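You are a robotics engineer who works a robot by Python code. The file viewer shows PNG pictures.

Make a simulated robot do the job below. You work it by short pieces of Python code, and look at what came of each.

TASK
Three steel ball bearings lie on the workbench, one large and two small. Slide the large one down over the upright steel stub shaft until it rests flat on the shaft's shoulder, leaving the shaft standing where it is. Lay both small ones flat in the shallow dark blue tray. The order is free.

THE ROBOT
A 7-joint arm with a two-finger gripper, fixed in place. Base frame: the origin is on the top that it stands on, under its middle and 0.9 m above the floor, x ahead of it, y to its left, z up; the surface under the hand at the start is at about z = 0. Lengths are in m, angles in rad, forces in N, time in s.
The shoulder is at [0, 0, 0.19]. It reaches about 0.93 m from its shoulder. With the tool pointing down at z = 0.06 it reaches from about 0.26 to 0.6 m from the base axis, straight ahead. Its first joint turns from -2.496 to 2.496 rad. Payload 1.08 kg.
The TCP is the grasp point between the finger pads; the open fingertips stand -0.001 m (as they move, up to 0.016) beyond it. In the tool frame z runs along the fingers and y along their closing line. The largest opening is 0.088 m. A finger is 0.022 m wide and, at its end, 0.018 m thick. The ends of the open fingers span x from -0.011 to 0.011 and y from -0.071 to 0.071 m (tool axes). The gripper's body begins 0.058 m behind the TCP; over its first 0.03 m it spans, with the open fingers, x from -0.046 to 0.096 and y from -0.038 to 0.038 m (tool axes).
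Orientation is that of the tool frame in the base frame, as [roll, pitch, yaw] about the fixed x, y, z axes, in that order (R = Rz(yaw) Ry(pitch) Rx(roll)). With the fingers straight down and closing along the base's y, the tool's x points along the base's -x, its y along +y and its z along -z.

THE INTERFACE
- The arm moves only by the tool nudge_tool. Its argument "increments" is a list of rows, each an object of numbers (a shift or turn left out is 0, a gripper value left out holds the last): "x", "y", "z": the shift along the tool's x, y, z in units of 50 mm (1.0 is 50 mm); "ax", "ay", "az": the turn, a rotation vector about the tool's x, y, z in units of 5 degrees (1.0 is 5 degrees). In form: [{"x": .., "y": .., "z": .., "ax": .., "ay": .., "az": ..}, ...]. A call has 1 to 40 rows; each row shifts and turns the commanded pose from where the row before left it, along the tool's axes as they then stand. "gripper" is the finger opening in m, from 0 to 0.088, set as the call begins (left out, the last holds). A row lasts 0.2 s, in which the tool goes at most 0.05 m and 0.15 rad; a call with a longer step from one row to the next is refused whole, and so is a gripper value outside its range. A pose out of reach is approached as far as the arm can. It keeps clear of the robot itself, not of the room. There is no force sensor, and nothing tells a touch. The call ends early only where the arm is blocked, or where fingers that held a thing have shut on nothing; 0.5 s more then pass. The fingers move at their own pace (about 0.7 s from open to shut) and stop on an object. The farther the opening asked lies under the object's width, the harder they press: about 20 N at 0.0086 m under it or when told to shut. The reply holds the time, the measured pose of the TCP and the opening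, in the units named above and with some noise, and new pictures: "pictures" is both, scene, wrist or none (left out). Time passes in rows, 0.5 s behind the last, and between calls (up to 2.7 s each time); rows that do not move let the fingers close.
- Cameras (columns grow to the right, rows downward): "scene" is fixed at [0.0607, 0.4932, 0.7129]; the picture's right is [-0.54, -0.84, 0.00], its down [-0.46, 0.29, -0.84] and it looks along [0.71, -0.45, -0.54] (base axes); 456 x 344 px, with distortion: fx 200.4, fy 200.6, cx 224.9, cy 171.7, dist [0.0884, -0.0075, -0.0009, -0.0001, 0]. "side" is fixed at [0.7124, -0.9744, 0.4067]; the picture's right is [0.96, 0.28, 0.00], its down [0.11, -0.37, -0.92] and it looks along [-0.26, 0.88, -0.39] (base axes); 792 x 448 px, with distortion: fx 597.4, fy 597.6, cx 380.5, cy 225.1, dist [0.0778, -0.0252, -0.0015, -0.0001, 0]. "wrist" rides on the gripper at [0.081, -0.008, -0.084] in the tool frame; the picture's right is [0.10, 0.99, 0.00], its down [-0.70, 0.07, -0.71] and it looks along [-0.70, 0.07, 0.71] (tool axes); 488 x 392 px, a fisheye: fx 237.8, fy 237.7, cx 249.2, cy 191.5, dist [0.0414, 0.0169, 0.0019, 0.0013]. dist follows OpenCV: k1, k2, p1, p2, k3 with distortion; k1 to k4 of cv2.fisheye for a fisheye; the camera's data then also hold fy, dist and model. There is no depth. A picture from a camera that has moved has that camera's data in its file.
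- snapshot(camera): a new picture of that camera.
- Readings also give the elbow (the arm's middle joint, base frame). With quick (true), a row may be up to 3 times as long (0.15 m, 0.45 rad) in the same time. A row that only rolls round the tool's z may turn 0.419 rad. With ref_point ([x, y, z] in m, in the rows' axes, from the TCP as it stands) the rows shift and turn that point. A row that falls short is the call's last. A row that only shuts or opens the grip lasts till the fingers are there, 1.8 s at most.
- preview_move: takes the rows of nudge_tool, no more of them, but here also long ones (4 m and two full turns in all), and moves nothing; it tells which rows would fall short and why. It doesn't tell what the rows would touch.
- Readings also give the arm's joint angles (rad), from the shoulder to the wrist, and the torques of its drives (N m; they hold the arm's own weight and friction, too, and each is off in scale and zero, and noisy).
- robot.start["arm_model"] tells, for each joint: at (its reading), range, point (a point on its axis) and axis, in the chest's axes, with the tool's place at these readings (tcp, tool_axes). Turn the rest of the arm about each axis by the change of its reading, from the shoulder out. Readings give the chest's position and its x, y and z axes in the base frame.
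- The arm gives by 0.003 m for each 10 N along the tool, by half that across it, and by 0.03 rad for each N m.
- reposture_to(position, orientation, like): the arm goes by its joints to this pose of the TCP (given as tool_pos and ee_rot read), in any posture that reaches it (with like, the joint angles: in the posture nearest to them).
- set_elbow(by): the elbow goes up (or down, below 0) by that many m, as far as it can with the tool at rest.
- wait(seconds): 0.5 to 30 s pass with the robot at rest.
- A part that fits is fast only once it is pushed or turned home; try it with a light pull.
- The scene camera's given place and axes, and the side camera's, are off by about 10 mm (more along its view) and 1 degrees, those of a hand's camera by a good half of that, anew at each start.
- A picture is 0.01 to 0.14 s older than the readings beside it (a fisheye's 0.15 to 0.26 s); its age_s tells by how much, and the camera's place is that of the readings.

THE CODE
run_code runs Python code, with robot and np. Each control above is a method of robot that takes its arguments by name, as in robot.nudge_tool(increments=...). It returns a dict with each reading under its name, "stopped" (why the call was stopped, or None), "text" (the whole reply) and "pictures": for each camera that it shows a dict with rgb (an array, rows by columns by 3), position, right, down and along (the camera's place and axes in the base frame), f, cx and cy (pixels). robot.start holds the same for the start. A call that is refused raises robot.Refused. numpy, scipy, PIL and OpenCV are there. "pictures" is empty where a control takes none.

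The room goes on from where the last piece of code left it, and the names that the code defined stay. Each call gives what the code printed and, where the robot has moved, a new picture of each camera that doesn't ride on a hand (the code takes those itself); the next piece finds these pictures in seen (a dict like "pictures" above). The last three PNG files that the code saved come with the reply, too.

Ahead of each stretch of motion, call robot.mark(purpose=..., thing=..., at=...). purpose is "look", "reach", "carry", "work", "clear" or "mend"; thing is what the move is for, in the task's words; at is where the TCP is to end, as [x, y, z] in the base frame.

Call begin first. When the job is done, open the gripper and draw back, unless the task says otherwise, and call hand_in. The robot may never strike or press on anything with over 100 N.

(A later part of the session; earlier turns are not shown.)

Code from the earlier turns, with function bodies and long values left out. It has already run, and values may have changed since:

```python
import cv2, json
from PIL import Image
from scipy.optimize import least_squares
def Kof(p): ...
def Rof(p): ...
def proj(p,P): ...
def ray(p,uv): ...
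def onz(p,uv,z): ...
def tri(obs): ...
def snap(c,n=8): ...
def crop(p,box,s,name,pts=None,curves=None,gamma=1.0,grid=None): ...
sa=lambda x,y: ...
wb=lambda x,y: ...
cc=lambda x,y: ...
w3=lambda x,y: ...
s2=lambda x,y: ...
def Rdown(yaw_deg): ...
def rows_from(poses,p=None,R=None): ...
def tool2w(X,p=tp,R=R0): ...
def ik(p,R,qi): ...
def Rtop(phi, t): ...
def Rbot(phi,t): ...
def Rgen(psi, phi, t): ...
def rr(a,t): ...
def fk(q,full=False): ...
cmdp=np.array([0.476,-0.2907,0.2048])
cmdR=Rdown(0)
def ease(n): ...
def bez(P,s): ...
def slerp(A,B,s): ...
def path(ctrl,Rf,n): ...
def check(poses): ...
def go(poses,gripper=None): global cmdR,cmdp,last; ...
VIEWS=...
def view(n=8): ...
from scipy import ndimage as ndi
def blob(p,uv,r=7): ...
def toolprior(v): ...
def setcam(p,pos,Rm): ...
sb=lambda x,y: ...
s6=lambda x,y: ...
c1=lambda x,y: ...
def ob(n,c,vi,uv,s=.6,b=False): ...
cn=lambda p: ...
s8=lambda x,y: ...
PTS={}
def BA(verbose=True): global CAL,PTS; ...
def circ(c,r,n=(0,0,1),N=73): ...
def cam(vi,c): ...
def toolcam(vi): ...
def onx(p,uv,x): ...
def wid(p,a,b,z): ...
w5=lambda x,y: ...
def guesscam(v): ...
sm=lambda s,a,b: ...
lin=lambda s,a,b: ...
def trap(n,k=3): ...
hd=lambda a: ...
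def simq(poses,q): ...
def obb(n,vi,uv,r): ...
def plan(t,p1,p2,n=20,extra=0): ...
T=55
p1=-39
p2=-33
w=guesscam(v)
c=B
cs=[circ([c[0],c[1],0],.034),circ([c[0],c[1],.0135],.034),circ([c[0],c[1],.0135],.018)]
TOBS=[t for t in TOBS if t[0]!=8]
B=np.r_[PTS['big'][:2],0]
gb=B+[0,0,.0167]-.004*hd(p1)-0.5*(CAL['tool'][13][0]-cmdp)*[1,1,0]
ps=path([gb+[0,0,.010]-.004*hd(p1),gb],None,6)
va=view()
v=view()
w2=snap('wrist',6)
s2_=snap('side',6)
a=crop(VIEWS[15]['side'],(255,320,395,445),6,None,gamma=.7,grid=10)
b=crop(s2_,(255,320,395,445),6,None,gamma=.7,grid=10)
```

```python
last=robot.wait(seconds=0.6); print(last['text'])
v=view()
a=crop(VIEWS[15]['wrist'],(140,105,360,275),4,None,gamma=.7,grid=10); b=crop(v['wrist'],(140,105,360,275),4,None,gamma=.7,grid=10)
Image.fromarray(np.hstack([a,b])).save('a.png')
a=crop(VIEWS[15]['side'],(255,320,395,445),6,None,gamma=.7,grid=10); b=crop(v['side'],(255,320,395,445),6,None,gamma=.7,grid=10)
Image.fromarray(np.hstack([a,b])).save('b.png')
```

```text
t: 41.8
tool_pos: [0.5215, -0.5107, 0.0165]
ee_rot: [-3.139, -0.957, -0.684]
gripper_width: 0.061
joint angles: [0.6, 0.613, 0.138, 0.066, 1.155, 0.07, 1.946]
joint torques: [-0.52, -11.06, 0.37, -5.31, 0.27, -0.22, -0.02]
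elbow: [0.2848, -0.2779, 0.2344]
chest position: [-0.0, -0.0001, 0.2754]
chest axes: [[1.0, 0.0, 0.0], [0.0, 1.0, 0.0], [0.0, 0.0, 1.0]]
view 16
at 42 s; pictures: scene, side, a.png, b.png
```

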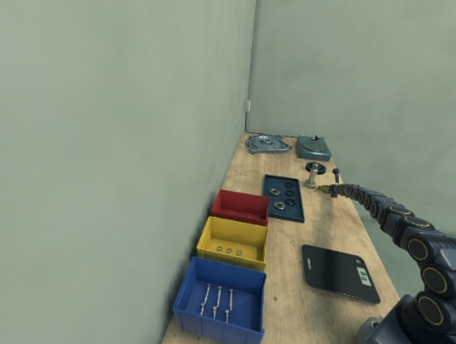

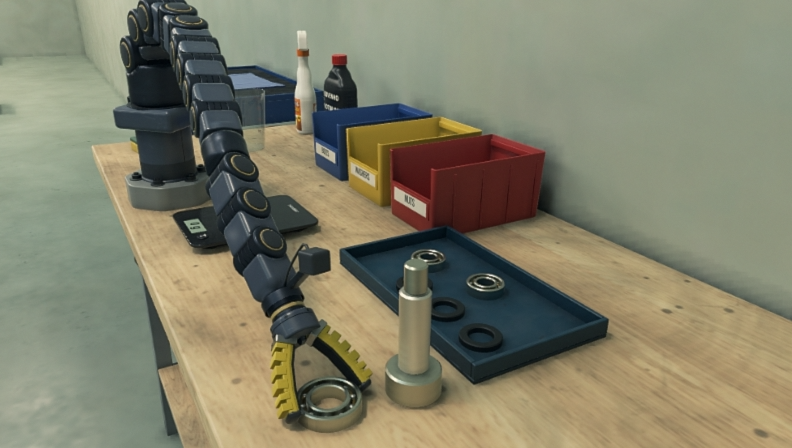

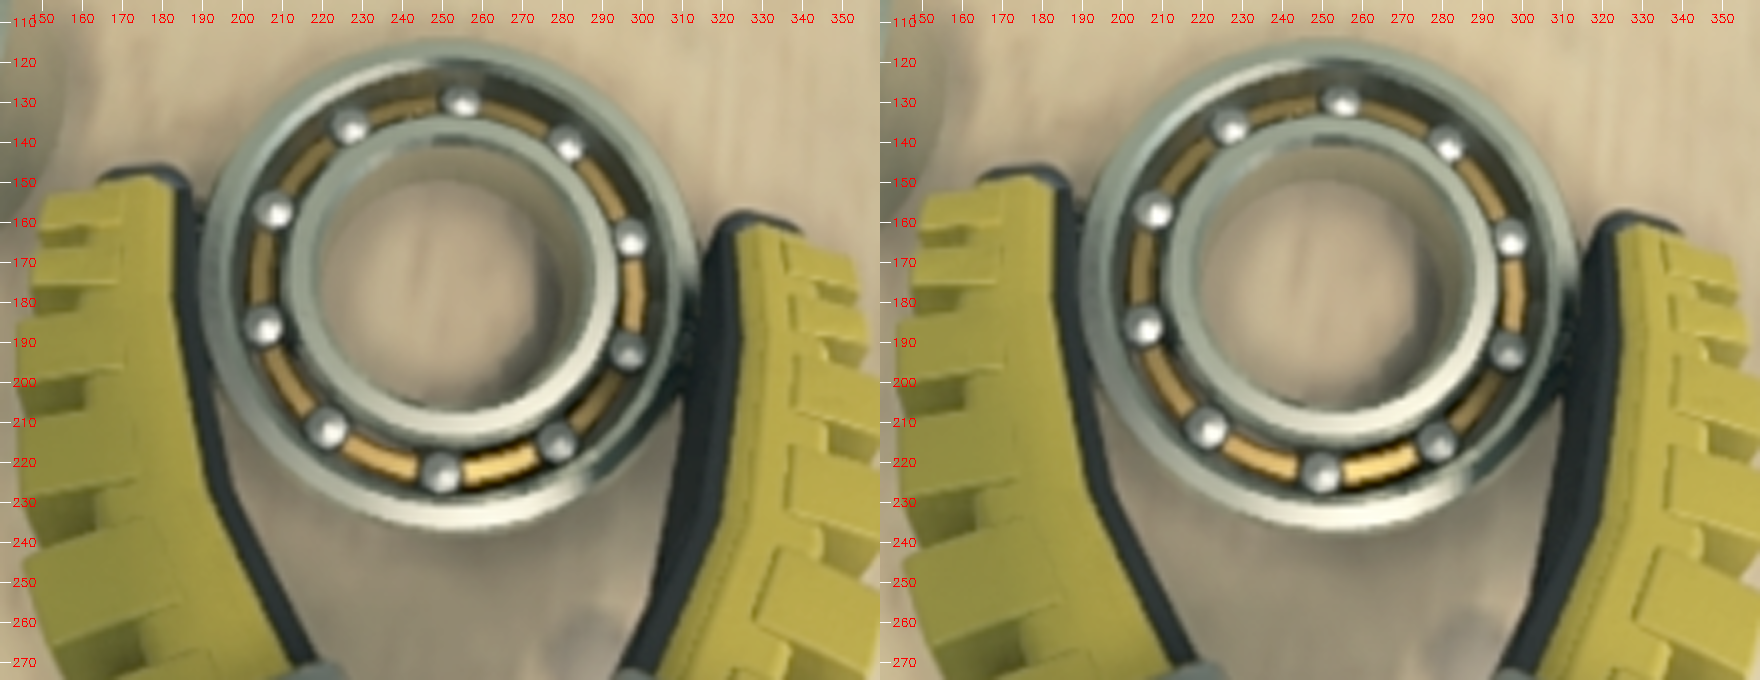

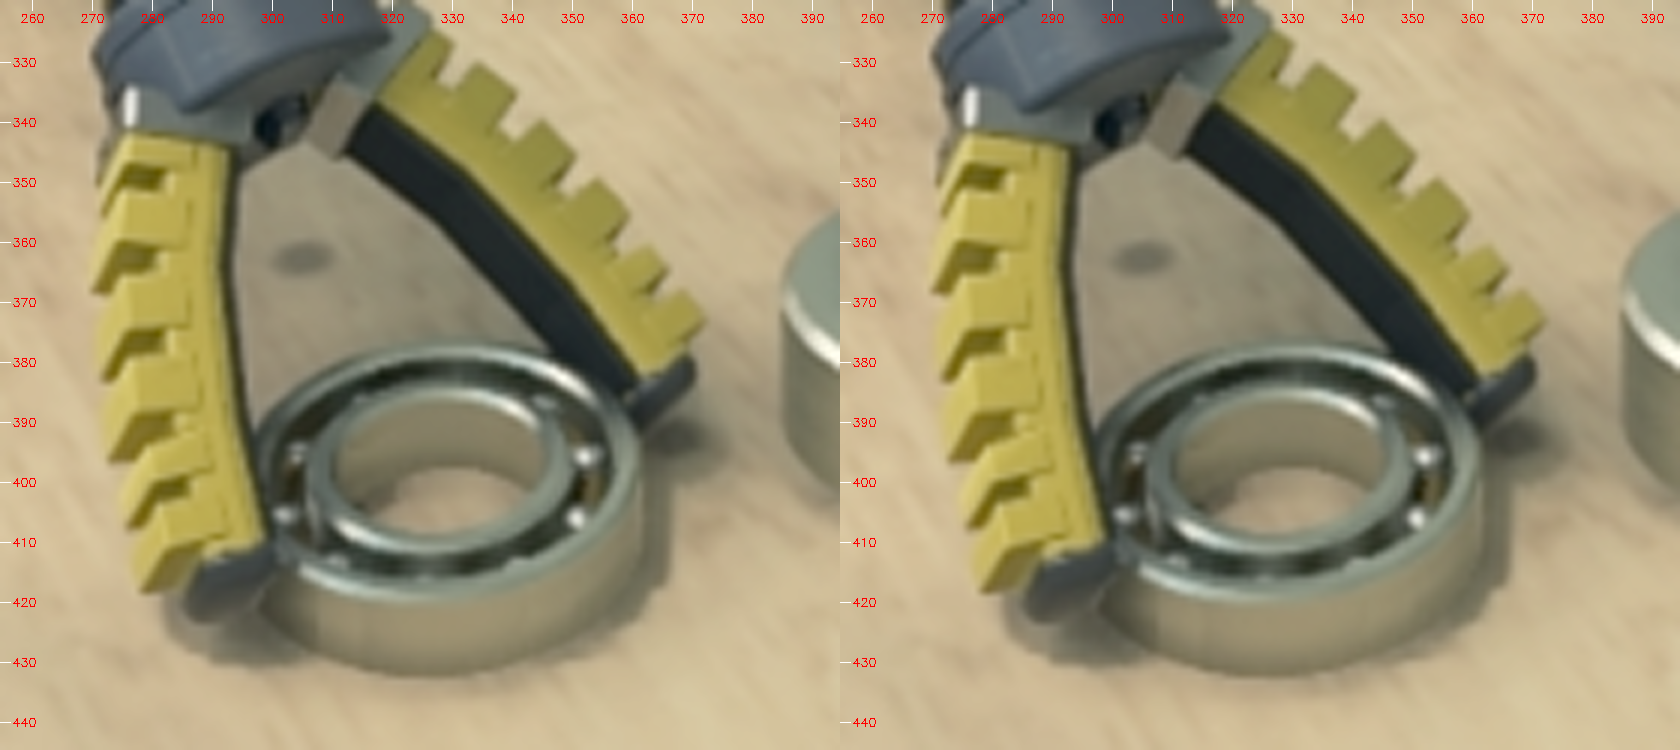

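```python
SH=np.r_[PTS['top'][:2],0]
robot.mark(purpose='carry',thing='large ball bearing to the top of the stub shaft',at=(SH+[0,0,.175]-.004*hd(p2)).tolist())
go(path([cmdp+[0,0,.022]],None,5))
v=view()
a=crop(VIEWS[15]['wrist'],(140,105,360,275),4,None,gamma=.7,grid=10); b=crop(v['wrist'],(140,105,360,275),4,None,gamma=.7,grid=10)
Image.fromarray(np.hstack([a,b])).save('a.png')
a=crop(VIEWS[15]['side'],(255,320,395,445),6,None,gamma=.7,grid=10); b=crop(v['side'],(255,302,395,427),6,None,gamma=.7,grid=10)
Image.fromarray(np.hstack([a,b])).save('b.png')
```

```text
t: 43.3
tool_pos: [0.5214, -0.5103, 0.039]
ee_rot: [-3.138, -0.957, -0.684]
gripper_width: 0.0589
joint angles: [0.532, 0.586, 0.187, 0.086, 1.192, 0.079, 1.892]
joint torques: [-0.68, -15.03, 0.88, -9.37, 0.43, -1.08, -0.03]
elbow: [0.2875, -0.275, 0.2525]
joints allow a turn about the tool's z of: [1.396, -5.236]
chest position: [-0.0, -0.0001, 0.2754]
chest axes: [[1.0, 0.0, 0.0], [0.0, 1.0, 0.0], [0.0, 0.0, 1.0]]
stopped None cmd [ 0.5215 -0.5115  0.0387] err mm [-0.1  1.2  0.3] rot err deg [ 0.2   0.06 -0.02]
view 17
at 43 s; pictures: scene, side, a.png, b.png
```

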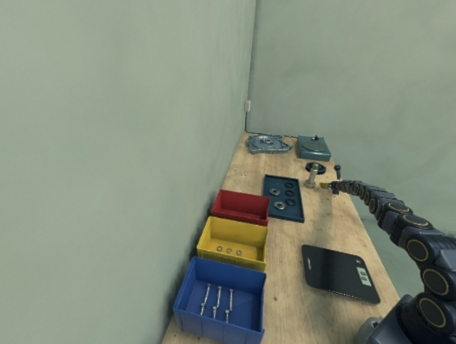

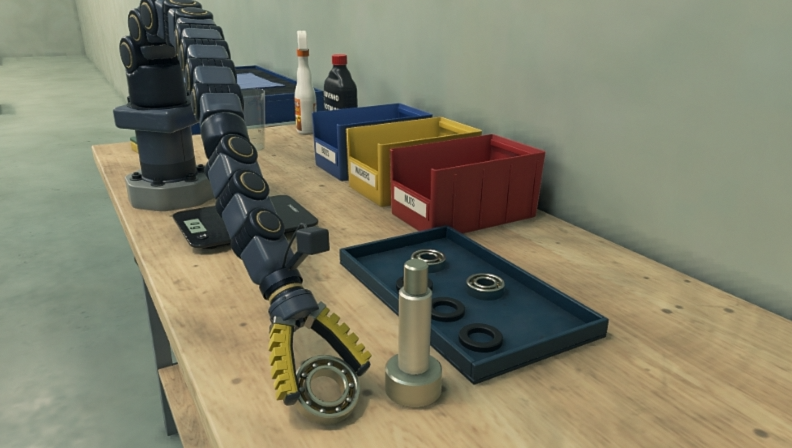

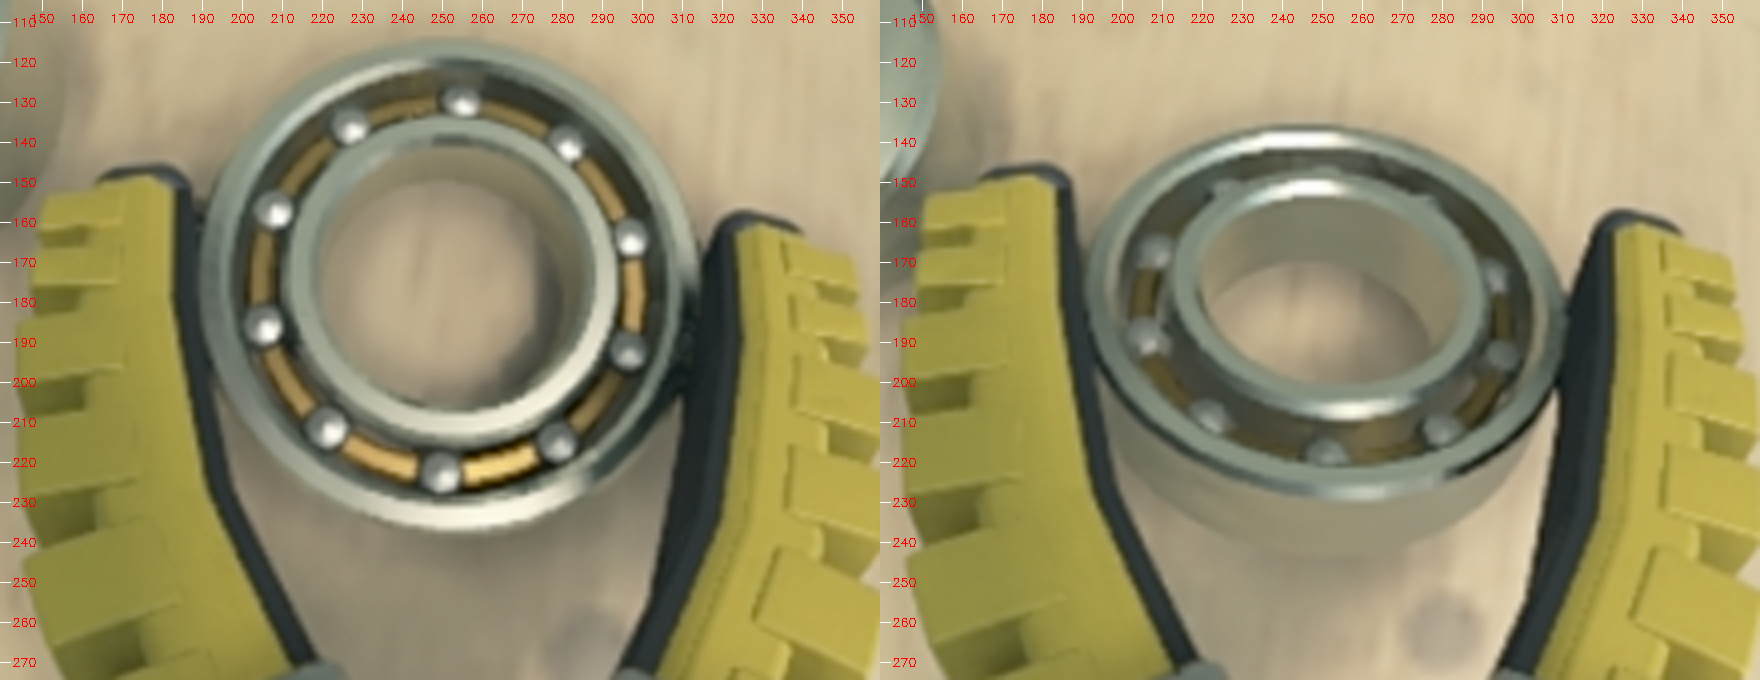

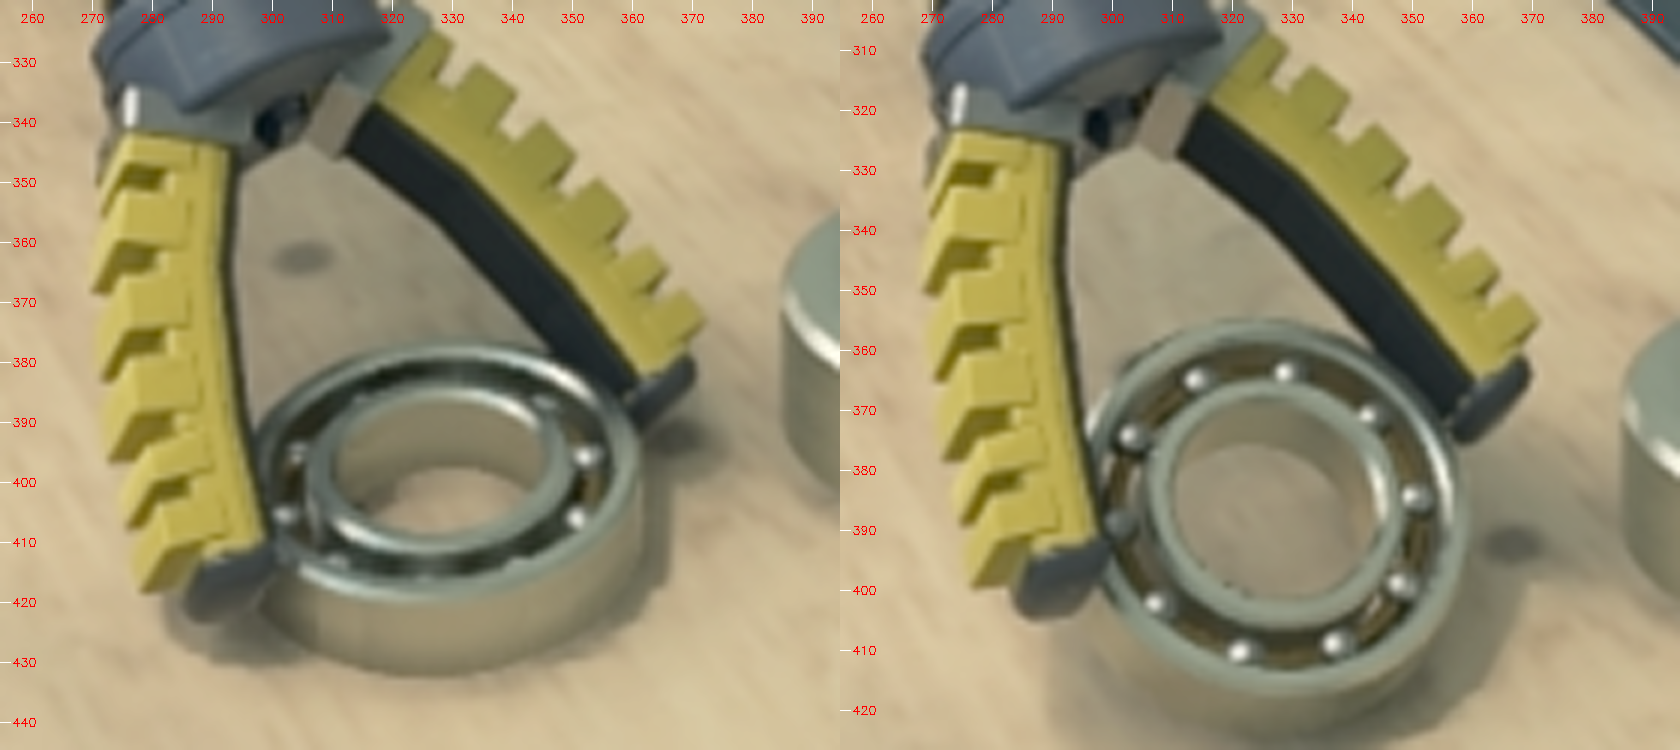

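```python
def rect_plane(vi,x=.0105,s=10000,y=(-.07,.07),z=(.02,-.062)):
    ys=np.arange(y[0],y[1],1/s); zs=np.arange(z[0],z[1],-1/s); Y,Z=np.meshgrid(ys,zs)
    uv=proj(toolcam(vi),np.c_[np.full(Y.size,x),Y.ravel(),Z.ravel()]).reshape(*Y.shape,2).astype(np.float32)
    return cv2.remap(VIEWS[vi]['wrist']['rgbf'].astype(np.float32),uv[...,0],uv[...,1],cv2.INTER_CUBIC),ys,zs
def fshape(vi):
    im,ys,zs=rect_plane(vi); im=np.clip(im,1,255)
    yel=(im[...,0]+im[...,1])/2-1.9*im[...,2]
    out=[]
    for zz in np.arange(-.052,.006,.001):
        row=yel[np.argmin(abs(zs-zz))]; e=[]
        for sg in (-1,1):
            idx=np.where(ys*sg>0.008)[0][::sg]; r=row[idx]; th=.5*np.percentile(r[r>8],50)
            m=ndi.binary_opening(r>th,np.ones(45)); e.append(abs(ys[idx[np.argmax(m)]]))
        out.append((zz,np.mean(e)))
    o=np.array(out); res=[]
    for a,b in [(-.052,-.043),(-.036,-.018),(-.009,.004)]:
        k=(o[:,0]>=a)&(o[:,0]<=b); res.append(np.polyfit(o[k,0],o[k,1],1))
    return np.degrees(np.arctan([r[0] for r in res])).round(1),round(res[2][1],4)
for vi,n in [(13,'free'),(1,'free'),(4,'free'),(9,'free'),(3,'free'),(2,'small light'),(5,'small'),(6,'small up'),(10,'small tilt'),(11,'up'),(15,'big'),(17,'big up')]:
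    print(vi,n,VIEWS[vi]['g'],fshape(vi))
ims=[np.clip(rect_plane(vi,s=6000)[0],0,255) for vi in (9,15,17,11)]
Image.fromarray((255*(np.vstack([np.hstack(ims[:2]),np.hstack(ims[2:])])/255)**.7).astype(np.uint8)).save('a.png')
```

```text
Traceback (most recent call last):
  File "code35", line 21, in <module>
    print(vi,n,VIEWS[vi]['g'],fshape(vi))
                              ~~~~~~^^^^
  File "code35", line 13, in fshape
    idx=np.where(ys*sg>0.008)[0][::sg]; r=row[idx]; th=.5*np.percentile(r[r>8],50)
                                                          ~~~~~~~~~~~~~^^^^^^^^^^^
IndexError: index -1 is out of bounds for axis 0 with size 0
at 43 s; pictures: none, as the robot has not moved
```

```python
def fshape(vi):
    im,ys,zs=rect_plane(vi); im=np.clip(im,1,255)
    yel=(im[...,0]+im[...,1])/2-1.9*im[...,2]
    out=[]
    for zz in np.arange(-.052,.006,.001):
        row=yel[np.argmin(abs(zs-zz))]; e=[]
        for sg in (-1,1):
            idx=np.where(ys*sg>0.008)[0][::sg]; r=row[idx]
            if (r>8).sum()<50: continue
            th=.5*np.percentile(r[r>8],50)
            m=ndi.binary_opening(r>th,np.ones(45)); e.append(abs(ys[idx[np.argmax(m)]]))
        if len(e)==2: out.append((zz,np.mean(e)))
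    o=np.array(out); res=[]
    for a,b in [(-.052,-.043),(-.036,-.021),(-.012,.001)]:
        k=(o[:,0]>=a)&(o[:,0]<=b); res.append(np.polyfit(o[k,0],o[k,1],1))
    return np.degrees(np.arctan([r[0] for r in res])).round(1),round(res[2][1],4)
for vi,n in [(13,'free'),(1,'free'),(4,'free'),(9,'free'),(3,'free'),(2,'small light'),(5,'small'),(6,'small up'),(10,'small tilt'),(11,'up'),(15,'big'),(17,'big up')]:
    print(vi,n,VIEWS[vi]['g'],fshape(vi))
ims=[np.clip(rect_plane(vi,s=6000)[0],0,255) for vi in (9,15,17,11)]
Image.fromarray((255*(np.vstack([np.hstack(ims[:2]),np.hstack(ims[2:])])/255)**.7).astype(np.uint8)).save('a.png')
```

```text
13 free 0.0701 (array([32.8, 25.5, 21.7]), np.float64(0.0437))
1 free 0.067 (array([31.7, 23.4, 19.4]), np.float64(0.0414))
4 free 0.0645 (array([30.6, 20.9, 16.7]), np.float64(0.039))
9 free 0.0624 (array([29.5, 19.4, 14.7]), np.float64(0.0373))
3 free 0.0421 (array([23.3,  6.3, -1.1]), np.float64(0.0247))
2 small light 0.0468 (array([24.1,  9. ,  4.6]), np.float64(0.0275))
5 small 0.0449 (array([23.3,  8.8,  7.2]), np.float64(0.0273))
6 small up 0.044 (array([22.5,  8.3,  8.3]), np.float64(0.0272))
10 small tilt 0.0445 (array([22.6,  8.2,  7.7]), np.float64(0.0271))
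11 up 0.0432 (array([21.9,  7.6,  9.7]), np.float64(0.0269))
15 big 0.061 (array([28.8, 18. , 11.8]), np.float64(0.0352))
17 big up 0.0589 (array([27.4, 17.6, 12.7]), np.float64(0.0348))
at 43 s; pictures: a.png
```

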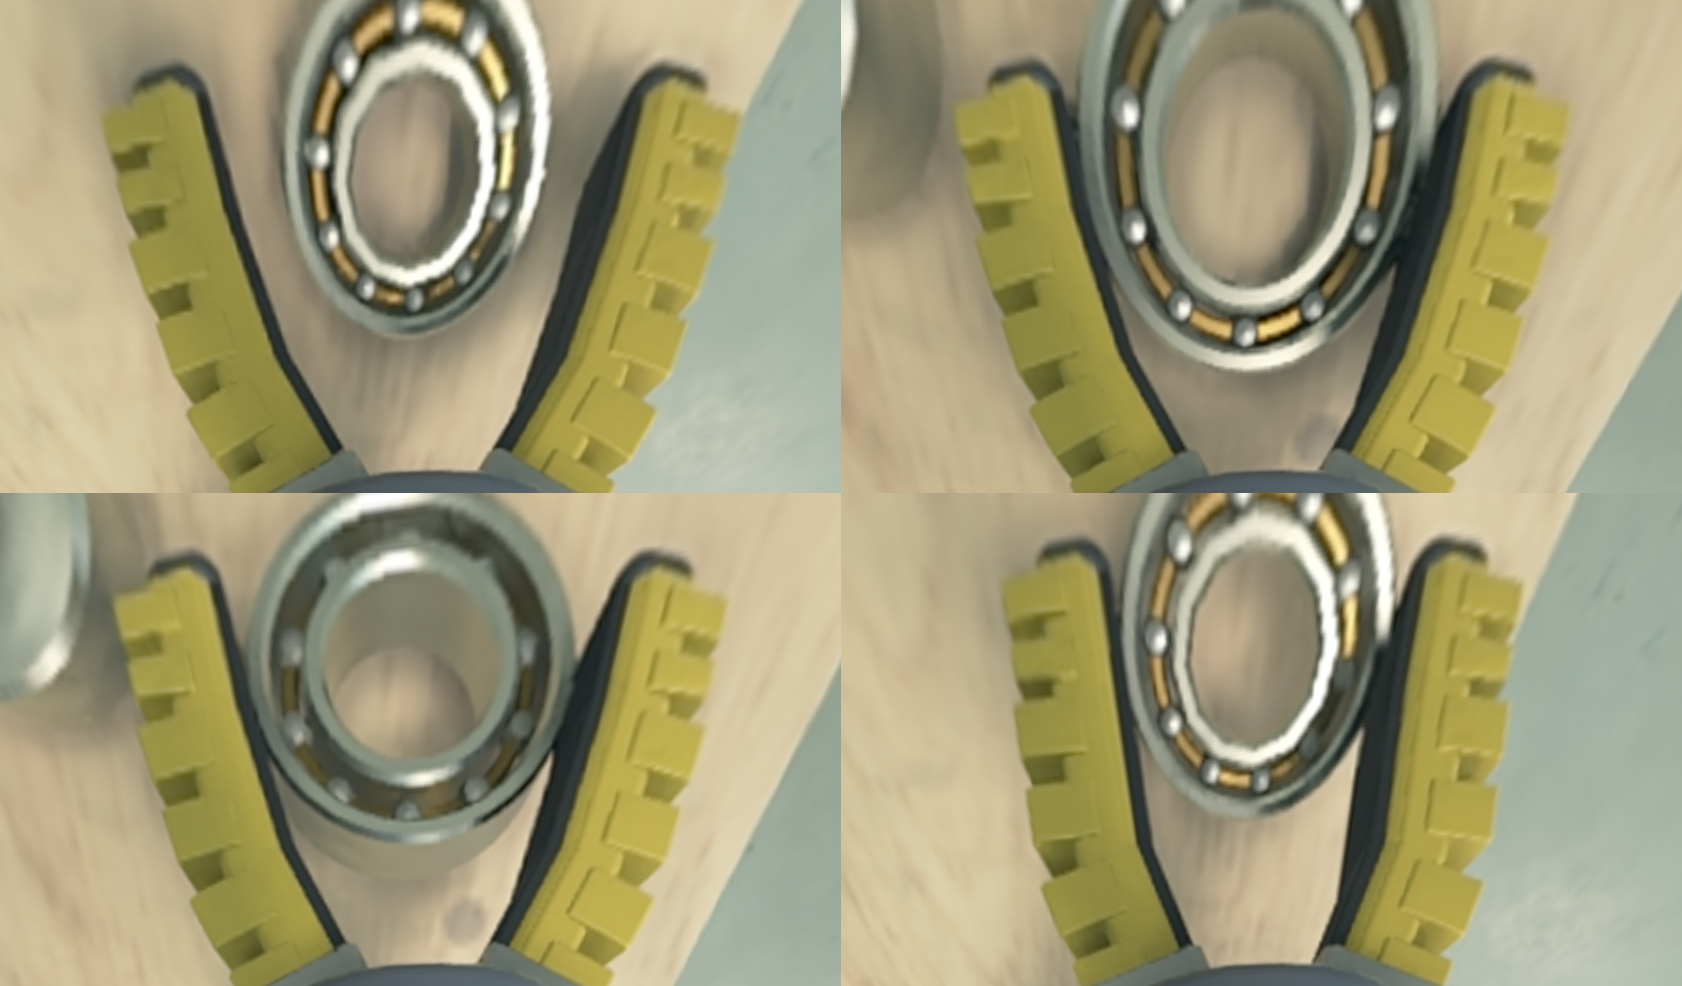

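```python
obb('spotC',15,(140+587/4,105+647/4),16); obb('spotC',17,(140+(1441-880)/4,105+631/4),15)
BA(False)
def fitb(vi,data,x0,fixn=False):
    # data: (cam, uv, radius, dz along axis from centre)
    def f(x):
        c=x[:3]; n=np.array([x[3],x[4],1]); n/=np.linalg.norm(n); r=[]
        for cn_,uv,rad,dz in data:
            p=cam(vi,cn_); d=ray(p,uv)[0]; o=c+dz*n; P=p['position']+d*((o-p['position'])@n)/(d@n)
            r.append((np.linalg.norm(P-o)-rad)*1e3)
        return np.r_[r,x[3:5]*(1e4 if fixn else 0)]
    s=least_squares(f,x0,x_scale=[.001]*3+[.02]*2); n=np.array([s.x[3],s.x[4],1]); n/=np.linalg.norm(n)
    print('res',s.fun.round(1)); return s.x[:3],n
wc=lambda x,y:(140+(x+.5)/4-.5,105+(y+.5)/4-.5)
sc17=lambda x,y:(255+(x-840+.5)/6-.5,302+(y+.5)/6-.5); sc15=lambda x,y:(255+(x+.5)/6-.5,320+(y+.5)/6-.5)
RO,RI,HH=.034,.0177,.006
d17=[('wrist',wc(x-880,y),RO,HH) for x,y in [(1320,124),(1084,290),(1568,325),(1330,503)]]+[('wrist',wc(x-880,y),RI,HH) for x,y in [(1322,196),(1199,280),(1463,297),(1332,385)]]+[('wrist',wc(1318-880,260),RI,-HH)]+[('side',sc17(x,y),RO,HH) for x,y in [(1270,320),(1470,510),(1285,700)]]+[('side',sc17(x,y),RI,HH) for x,y in [(1270,392),(1170,495),(1378,497),(1280,598)]]
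c17,n17=fitb(17,d17,np.r_[B[:2],.028,.4,-.35])
d15=[('wrist',wc(x,y),RO,HH) for x,y in [(450,39),(198,275),(699,290),(455,535)]]+[('wrist',wc(x,y),RI,HH) for x,y in [(317,275),(587,275),(450,146),(452,411)]]+[('side',sc15(x,y),RO,HH) for x,y in [(450,341),(642,470),(440,606)]]+[('side',sc15(x,y),RO,-HH) for x,y in [(440,678)]]
c15,n15=fitb(15,d15,np.r_[B[:2],.007,0,0],True)
for vi,c,n in [(15,c15,n15),(17,c17,n17)]:
    p,R=CAL['tool'][vi]; print(vi,c.round(4),'tilt',np.degrees(np.arccos(n[2])).round(1),'tool',(R.T@(c-p)).round(4),'s,h',round((c-p)@hd(p1),4),round((c-p)[2],4),'lowest',round(c[2]-.007*n[2]-.034*np.sqrt(1-n[2]**2),4))
be=np.arccos(n17[2]); Rb=np.array([[np.cos(be),np.sin(be)],[-np.sin(be),np.cos(be)]])
sh=lambda vi,c:np.array([(c-CAL['tool'][vi][0])@hd(p1),(c-CAL['tool'][vi][0])[2]])
pv=np.linalg.solve(np.eye(2)-Rb,sh(17,c17)-Rb@sh(15,c15)); print('pivot s,h',pv,'rel centre',pv-sh(15,c15))
for t in [55,57,59,61,63,66,70]:
    best=None
    for e in np.arange(-.01,.04,.002):
        q,er=ik(SH+[0,0,.046]+e*hd(-34),Rtop(-34,t),np.array([.65,.62,0,0.03,.8,.08,2.3]))
        if er<.01: best=(round(e,3),q.round(2))
    print(t,best)
```

```text
cost 28.0 n 135
side [ 1.7 -0.1 -1.6] [ 0.56  0.07 -0.19] sd [1.5 1.4 1.7] [0.09 0.06 0.11]
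scene [ 0.4 -8.   3. ] [-0.73  0.65  0.2 ] sd [4.4 4.8 6.3] [0.3  0.32 0.15]
mount [-0.7 -1.9 -4.3] [-0.17 -0.33  0.39] sd [0.5 0.5 0.4] [0.07 0.1  0.11]
big residuals [] [[0.3, 0.9], [0.1, -0.7], [-0.7, 0.6], [0.9, -0.0], [-0.1, -0.5], [-0.5, 0.1], [0.4, -0.1]] {'ring': array([-0.    ,  0.    , -0.0933]), 'tip67': array([0.   , 0.042, 0.008])}
res [ 1.1 -0.5 -0.5  0.2 -0.   0.4  0.7 -0.4 -1.7 -1.2 -0.2  0.6  1.5 -0.4
  0.3 -0.2  0.  -0. ]
res [ 0.  -0.6 -0.1  0.1  0.   0.3 -0.1  0.6  1.2  0.9 -0.6  1.9  0.  -0. ]
15 [ 0.5246 -0.5137  0.0069] tilt 0.0 tool [-0.0059  0.0001  0.0095] s,h 0.0044 -0.0102 lowest -0.0001
17 [ 0.5227 -0.5117  0.0241] tilt 29.5 tool [-0.0115  0.0004  0.0095] s,h 0.0011 -0.0149 lowest 0.0012
pivot s,h [-0.00605526 -0.00643353] rel centre [-0.01040739  0.00381431]
55 (np.float64(-0.004), array([ 0.57,  0.65,  0.07, -0.02,  0.33,  0.12,  2.81]))
57 (np.float64(-0.002), array([ 0.58,  0.65,  0.07, -0.02,  0.4 ,  0.1 ,  2.74]))
59 (np.float64(0.0), array([ 0.6 ,  0.65,  0.05, -0.01,  0.45,  0.08,  2.68]))
61 (np.float64(0.0), array([0.59, 0.64, 0.06, 0.01, 0.73, 0.06, 2.4 ]))
63 (np.float64(0.002), array([0.66, 0.64, 0.01, 0.01, 0.81, 0.04, 2.3 ]))
66 (np.float64(0.002), array([ 0.76,  0.65, -0.06,  0.02,  1.94,  0.01,  1.14]))
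70 (np.float64(-0.004), array([0.44, 0.65, 0.15, 0.04, 2.39, 0.08, 0.79]))
at 43 s; pictures: none, as the robot has not moved
```

```python
def sidetool(vi):
    p,R=CAL['tool'][vi]; sc=cam(vi,'side'); return setcam(sc,R.T@(sc['position']-p),Rof(sc)@R)
print('box corner (+y side)',tri([(sidetool(5),(250+243/8-.44,170+428/8-.44)),(sidetool(12),(400+200/7-.43,180+495/7-.43)),(sidetool(2),(180+628/8-.44,170+470/8-.44))]))
print('box corner by x=-.046',onx(sidetool(2),[(180+628/8-.44,170+470/8-.44),(180+520/8-.44,170+482/8-.44)],-.046).round(4))
def rect(x0,x1,y,z0,z1): return np.array([[x0,y,z0],[x1,y,z0],[x1,y,z1],[x0,y,z1],[x0,y,z0]])
st=sidetool(12); crop(st,(400,180,520,310),8,'a.png',gamma=.7,curves=[proj(st,rect(-.046,-.024,y,-.066,-.092)) for y in (.011,-.011)])
st=sidetool(5); crop(st,(255,170,375,290),8,'b.png',gamma=.7,curves=[proj(st,rect(-.046,-.024,y,-.066,-.092)) for y in (.011,-.011)])
Bn=c15*[1,1,0]-.010*hd(p1)
for t in [58,60,62,64]:
  for d2 in [1,4,8]:
    out=[]
    for e in [0,.004,.008,.012]:
        R1=Rtop(-37,t); R2=Rtop(-37.4+d2,t); g=Bn+e*hd(-37)+[0,0,.015]; s_=SH+e*hd(-37.4+d2)
        zs=[.18,.15,.12]+list(np.arange(.095,.039,-.003))
        ps=[(g+[0,0,.005],R1),(g,R1),(g+[0,0,.06],R1),(g+[0,0,.12],R1),(g+[0,0,.17],R1)]+[(s_+[0,0,z],R2) for z in zs]
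        tx=robot.preview_move(increments=rows_from(ps))['text']
        import re
        m=re.search(r'row (\d+)',tx); k=int(m.group(1)) if m else None
        out.append('all' if k is None else (round(float(zs[k-7]),3) if k>6 else tx[:90]))
    print(t,d2,out)
```

```text
box corner (+y side) (array([-0.0433004 ,  0.00949509, -0.06971171]), [array([-0.2,  0.3]), array([0.2, 0.7]), array([-0.4, -0.9])])
box corner by x=-.046 [[-0.046   0.0092 -0.0694]
 [-0.046  -0.0096 -0.0709]]
58 1 ['all', 0.047, 0.059, 0.074]
58 4 ['all', 0.053, 0.065, 0.077]
58 8 [0.044, 0.056, 0.071, 0.08]
60 1 ['all', 'all', 0.053, 0.065]
60 4 ['all', 0.047, 0.056, 0.071]
60 8 ['all', 0.05, 0.062, 0.077]
62 1 ['all', 'all', 0.05, 0.062]
62 4 ['all', 'all', 0.053, 0.065]
62 8 ['all', 0.047, 0.059, 0.071]
64 1 ['all', 'all', 0.047, "would fall short: row 6, 22, 23, 24, 25, 26, 27 (row 6: the arm can't take that pose from "]
64 4 ['all', 'all', 0.05, 0.062]
64 8 ['all', 0.047, 0.056, 0.068]
at 43 s; pictures: scene, side, a.png, b.png
```

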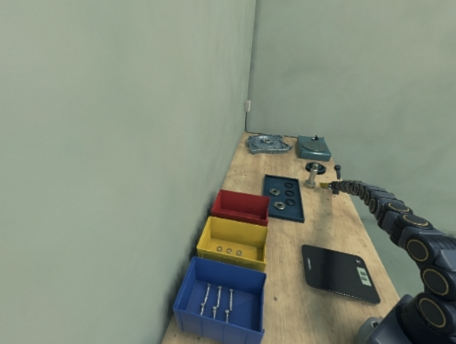

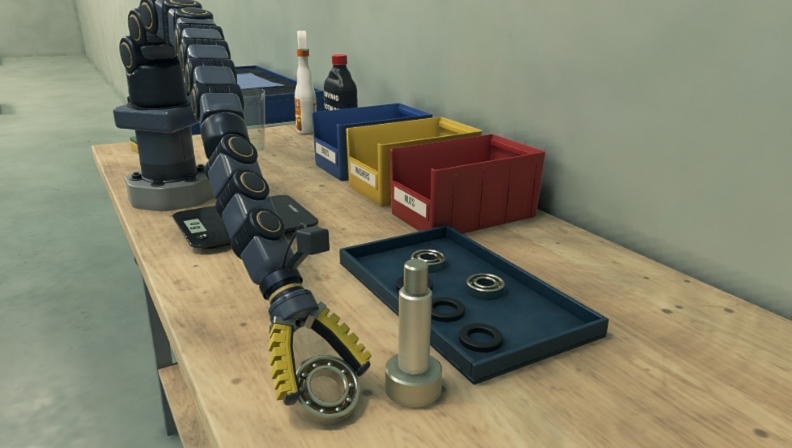

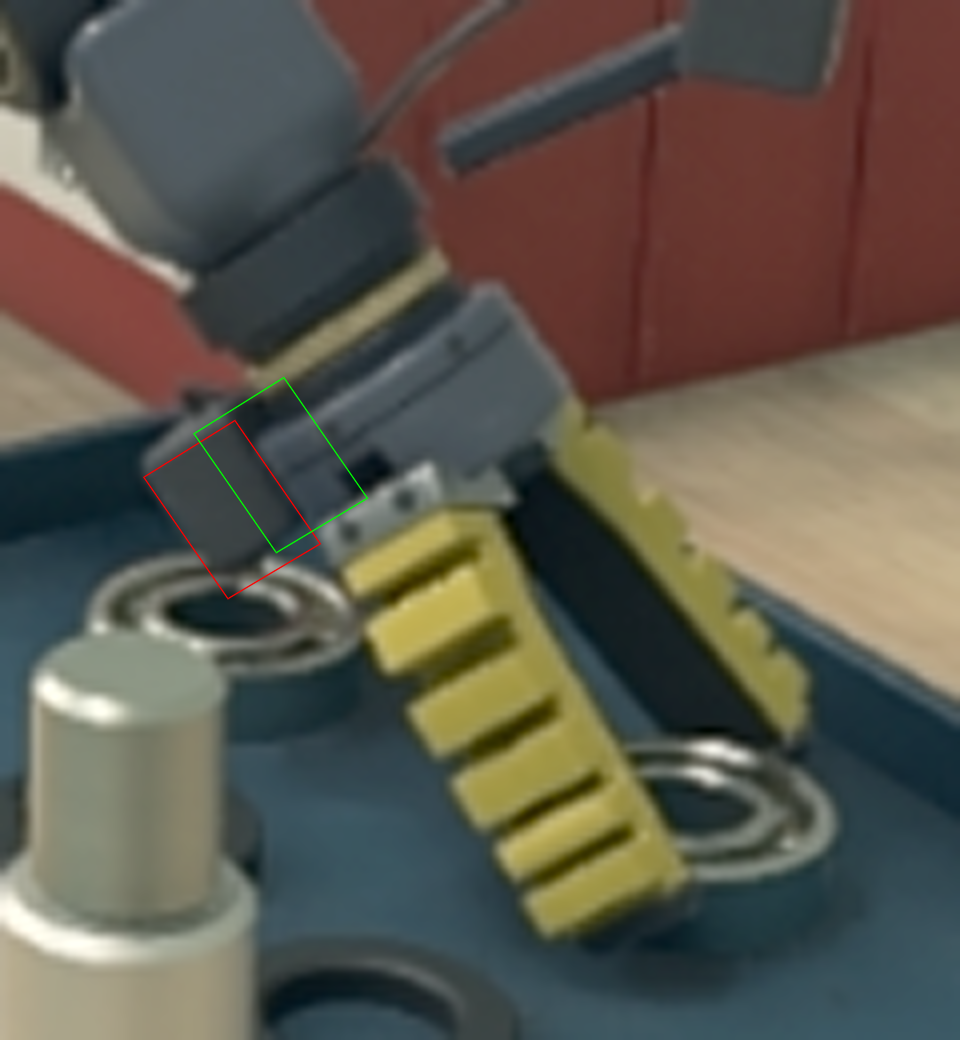

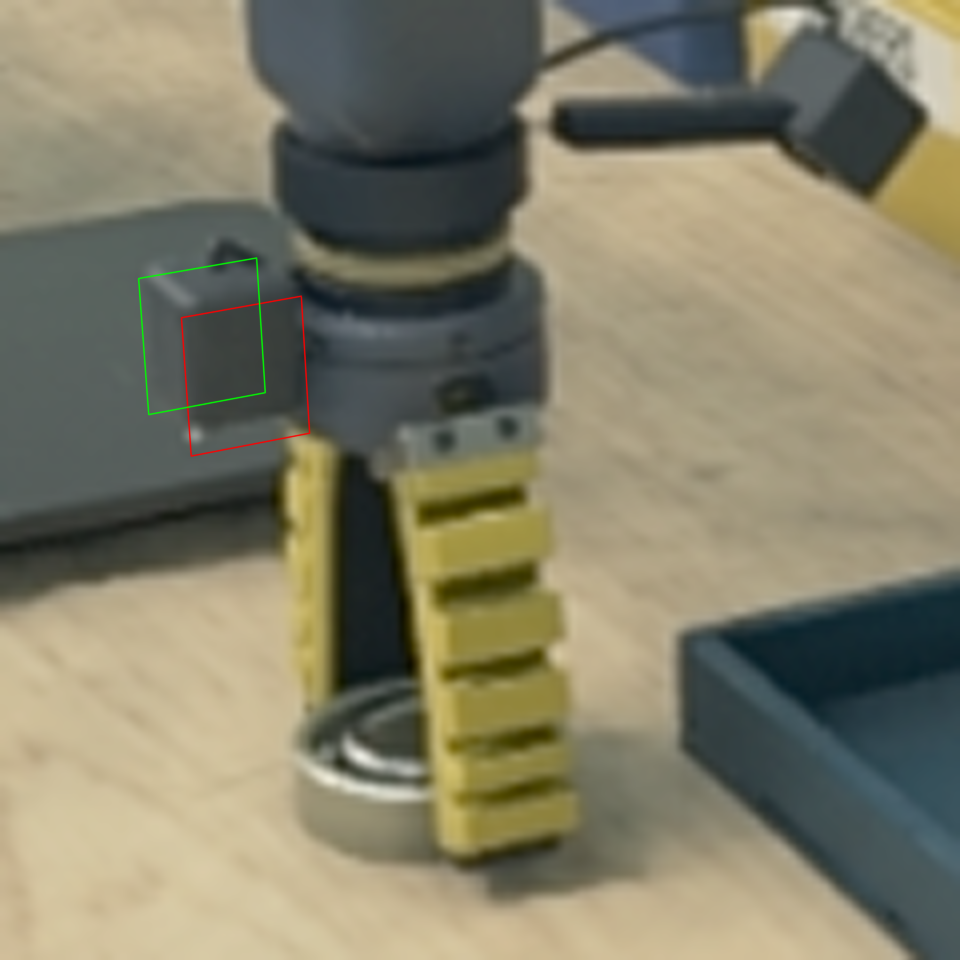

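```python
T=63
def arc(u):
    b=np.radians(29.5)*(1-u); b0=np.radians(29.5)
    H=lambda b:.04*np.cos(b)-.013*np.sin(b); V=lambda b:.04*np.sin(b)+.013*np.cos(b)
    return -(H(b)-H(b0))*hd(p1)+np.array([0,0,(V(b)-V(b0))*1.1])
for p1n in [-39,-35]:
  for p2 in [-34.5,-32]:
    down=[(cmdp+arc(u),Rtop(p1+(p1n-p1)*u,55+(T-55)*u)) for u in ease(7)]
    Bn=down[-1][0]*[1,1,0]+.005*hd(p1n); g=Bn+.007*hd(p1n)+[0,0,.0155]; s_=SH+.006*hd(p2); R1=Rtop(p1n,T); R2=Rtop(p2,T)
    rest=[(g,R1)]+[(g+[0,0,z],R1) for z in (.02,.05,.08,.11,.14,.165)]+[((g+s_)/2*[1,1,0]+[0,0,.185],R1)]+[(s_+[0,0,z],R2) for z in (.18,.15,.12,.09,.07,.06,.055,.05,.047)]
    print(p1n,p2); check(down+rest)
    if p2==-34.5: print(np.c_[simq(down+rest,np.array(last['joint angles'])),[p[2] for p,_ in down+rest]].round(2))
```

```text
-39 -34.5
max step 0.0489 max turn 0.079 every row is in reach
[[ 0.51  0.59  0.2   0.08  1.21  0.08  1.88  0.    0.04]
 [ 0.41  0.61  0.27  0.06  1.27  0.1   1.86  0.    0.04]
 [ 0.31  0.64  0.33  0.04  1.34  0.11  1.86  0.    0.03]
 [ 0.3   0.65  0.33  0.05  1.57  0.11  1.65  0.    0.03]
 [ 0.3   0.65  0.33  0.06  1.78  0.11  1.43  0.    0.02]
 [ 0.31  0.65  0.33  0.07  1.93  0.11  1.28  0.    0.02]
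 [ 0.31  0.65  0.32  0.07  1.98  0.11  1.23  0.    0.02]
 [ 0.46  0.65  0.23  0.06  1.95  0.09  1.22  0.    0.02]
 [ 0.41  0.62  0.26  0.08  1.95  0.1   1.2   0.    0.04]
 [ 0.38  0.58  0.29  0.11  1.92  0.1   1.17  0.    0.07]
 [ 0.38  0.54  0.3   0.13  1.88  0.1   1.13  0.    0.1 ]
 [ 0.4   0.5   0.3   0.16  1.84  0.09  1.11  0.    0.13]
 [ 0.43  0.47  0.28  0.18  1.81  0.08  1.1   0.    0.16]
 [ 0.49  0.44  0.25  0.19  1.79  0.07  1.11  0.    0.18]
 [ 0.54  0.45  0.14  0.18  1.83  0.03  1.2   0.    0.18]
 [ 0.51  0.49  0.11  0.12  0.87  0.05  2.2   0.    0.18]
 [ 0.7   0.51 -0.02  0.12  0.93  0.02  2.19  0.    0.15]
 [ 0.74  0.54 -0.05  0.1   0.93  0.01  2.19  0.    0.12]
 [ 0.71  0.58 -0.03  0.07  0.92  0.02  2.19  0.    0.09]
 [ 0.63  0.61  0.03  0.04  0.89  0.03  2.23  0.    0.07]
 [ 0.58  0.64  0.06  0.01  0.76  0.05  2.38  0.    0.06]
 [ 0.62  0.65  0.03 -0.    0.59  0.05  2.54  0.    0.06]
 [ 0.67  0.65  0.    0.    0.54  0.04  2.57  0.16  0.05]
 [ 0.67  0.65  0.    0.    0.59  0.04  2.52  0.28  0.05]]
-39 -32
max step 0.049 max turn 0.122 every row is in reach
-35 -34.5
max step 0.0485 max turn 0.035 every row is in reach
[[ 0.51  0.59  0.2   0.08  1.21  0.08  1.88  0.    0.04]
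 [ 0.41  0.62  0.27  0.06  1.27  0.1   1.86  0.    0.04]
 [ 0.32  0.65  0.33  0.03  1.35  0.12  1.85  0.    0.03]
 [ 0.32  0.65  0.33  0.05  1.56  0.13  1.62  0.    0.03]
 [ 0.33  0.65  0.32  0.06  1.74  0.13  1.43  0.    0.02]
 [ 0.35  0.65  0.32  0.06  1.85  0.14  1.31  0.    0.02]
 [ 0.35  0.65  0.31  0.07  1.89  0.14  1.27  0.    0.02]
 [ 0.51  0.65  0.21  0.05  1.85  0.12  1.27  0.    0.02]
 [ 0.46  0.62  0.25  0.08  1.85  0.12  1.25  0.    0.04]
 [ 0.43  0.58  0.28  0.11  1.82  0.13  1.21  0.    0.07]
 [ 0.43  0.54  0.28  0.13  1.79  0.12  1.18  0.    0.1 ]
 [ 0.45  0.5   0.28  0.16  1.75  0.11  1.17  0.    0.13]
 [ 0.5   0.47  0.25  0.18  1.71  0.1   1.17  0.    0.16]
 [ 0.55  0.44  0.22  0.19  1.68  0.09  1.19  0.    0.18]
 [ 0.62  0.45  0.1   0.18  1.69  0.05  1.32  0.    0.18]
 [ 0.52  0.49  0.11  0.12  0.87  0.05  2.2   0.    0.18]
 [ 0.7   0.51 -0.02  0.12  0.93  0.02  2.19  0.    0.15]
 [ 0.74  0.55 -0.05  0.1   0.93  0.01  2.19  0.    0.12]
 [ 0.71  0.58 -0.03  0.07  0.92  0.02  2.19  0.    0.09]
 [ 0.63  0.61  0.03  0.04  0.89  0.03  2.23  0.    0.07]
 [ 0.58  0.64  0.06  0.01  0.76  0.05  2.38  0.    0.06]
 [ 0.62  0.65  0.03 -0.    0.59  0.05  2.54  0.    0.06]
 [ 0.67  0.65  0.    0.    0.54  0.04  2.57  0.16  0.05]
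 [ 0.67  0.65  0.    0.    0.59  0.04  2.52  0.28  0.05]]
-35 -32
max step 0.0486 max turn 0.052 every row is in reach
at 43 s; pictures: scene, side
```

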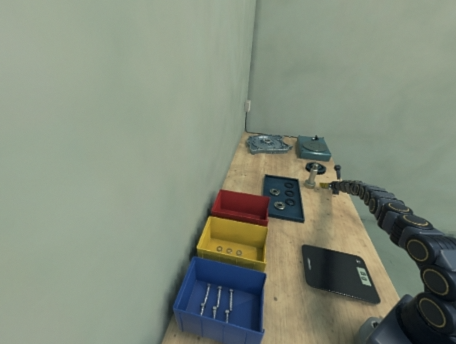

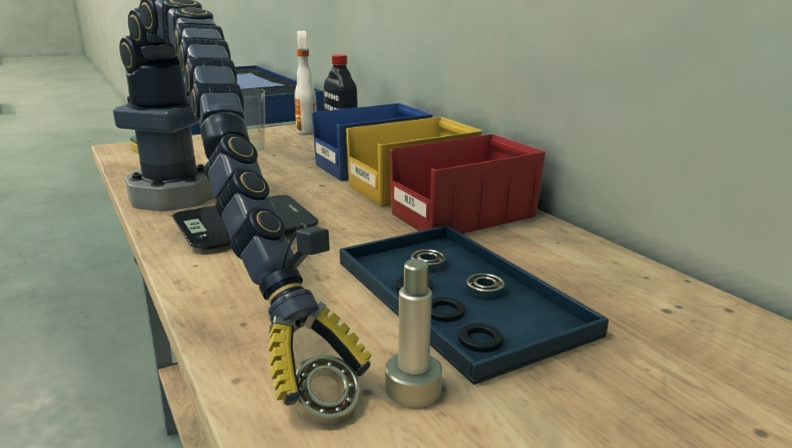

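```python
p1n=-37
down=[(cmdp+arc(u),Rtop(p1+(p1n-p1)*u,55+(T-55)*u)) for u in ease(8)]
check(down)
robot.mark(purpose='mend',thing='large ball bearing that pivoted in the fingers',at=down[-1][0].tolist())
go(down)
va=view()
go([(cmdp,cmdR)],gripper=.069)
v=view()
a=crop(va['wrist'],(100,95,370,285),3,None,gamma=.7,grid=10); b=crop(v['wrist'],(100,95,370,285),3,None,gamma=.7,grid=10)
Image.fromarray(np.hstack([a,b])).save('a.png')
a=crop(va['side'],(245,310,395,445),6,None,gamma=.7,grid=10); b=crop(v['side'],(245,310,395,445),6,None,gamma=.7,grid=10)
Image.fromarray(np.hstack([a,b])).save('b.png')
crop(v['wrist'],(140,105,360,275),6,'c.png',gamma=.7,grid=10)
```

```text
max step 0.0045 max turn 0.028 every row is in reach
t: 45.2
tool_pos: [0.5117, -0.5033, 0.0194]
ee_rot: [-3.137, -1.104, -0.649]
gripper_width: 0.0575
joint angles: [0.284, 0.66, 0.349, 0.054, 1.873, 0.133, 1.354]
joint torques: [-0.79, -6.11, 1.06, 1.4, 0.26, -0.83, -0.09]
elbow: [0.277, -0.2508, 0.2061]
joints allow a turn about the tool's z of: [2.793, -4.363]
chest position: [-0.0, -0.0001, 0.2754]
chest axes: [[1.0, 0.0, 0.0], [0.0, 1.0, 0.0], [0.0, 0.0, 1.0]]
stopped None cmd [ 0.5125 -0.5042  0.0189] err mm [-0.8  0.9  0.5] rot err deg [-0.06 -0.27  0.05]
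view 18
t: 45.7
tool_pos: [0.5102, -0.5051, 0.0178]
ee_rot: [-3.137, -1.104, -0.649]
gripper_width: 0.0705
joint angles: [0.286, 0.66, 0.347, 0.052, 1.876, 0.131, 1.353]
joint torques: [-0.93, -8.92, 1.47, -4.48, 0.43, 0.04, -0.02]
elbow: [0.2807, -0.2536, 0.2039]
joints allow a turn about the tool's z of: [2.793, -4.363]
chest position: [-0.0, -0.0001, 0.2754]
chest axes: [[1.0, 0.0, 0.0], [0.0, 1.0, 0.0], [0.0, 0.0, 1.0]]
stopped None cmd [ 0.5125 -0.5042  0.0189] err mm [-2.3 -0.9 -1.1] rot err deg [-0.06 -0.27  0.05]
view 19
at 46 s; pictures: scene, side, a.png, b.png, c.png
```

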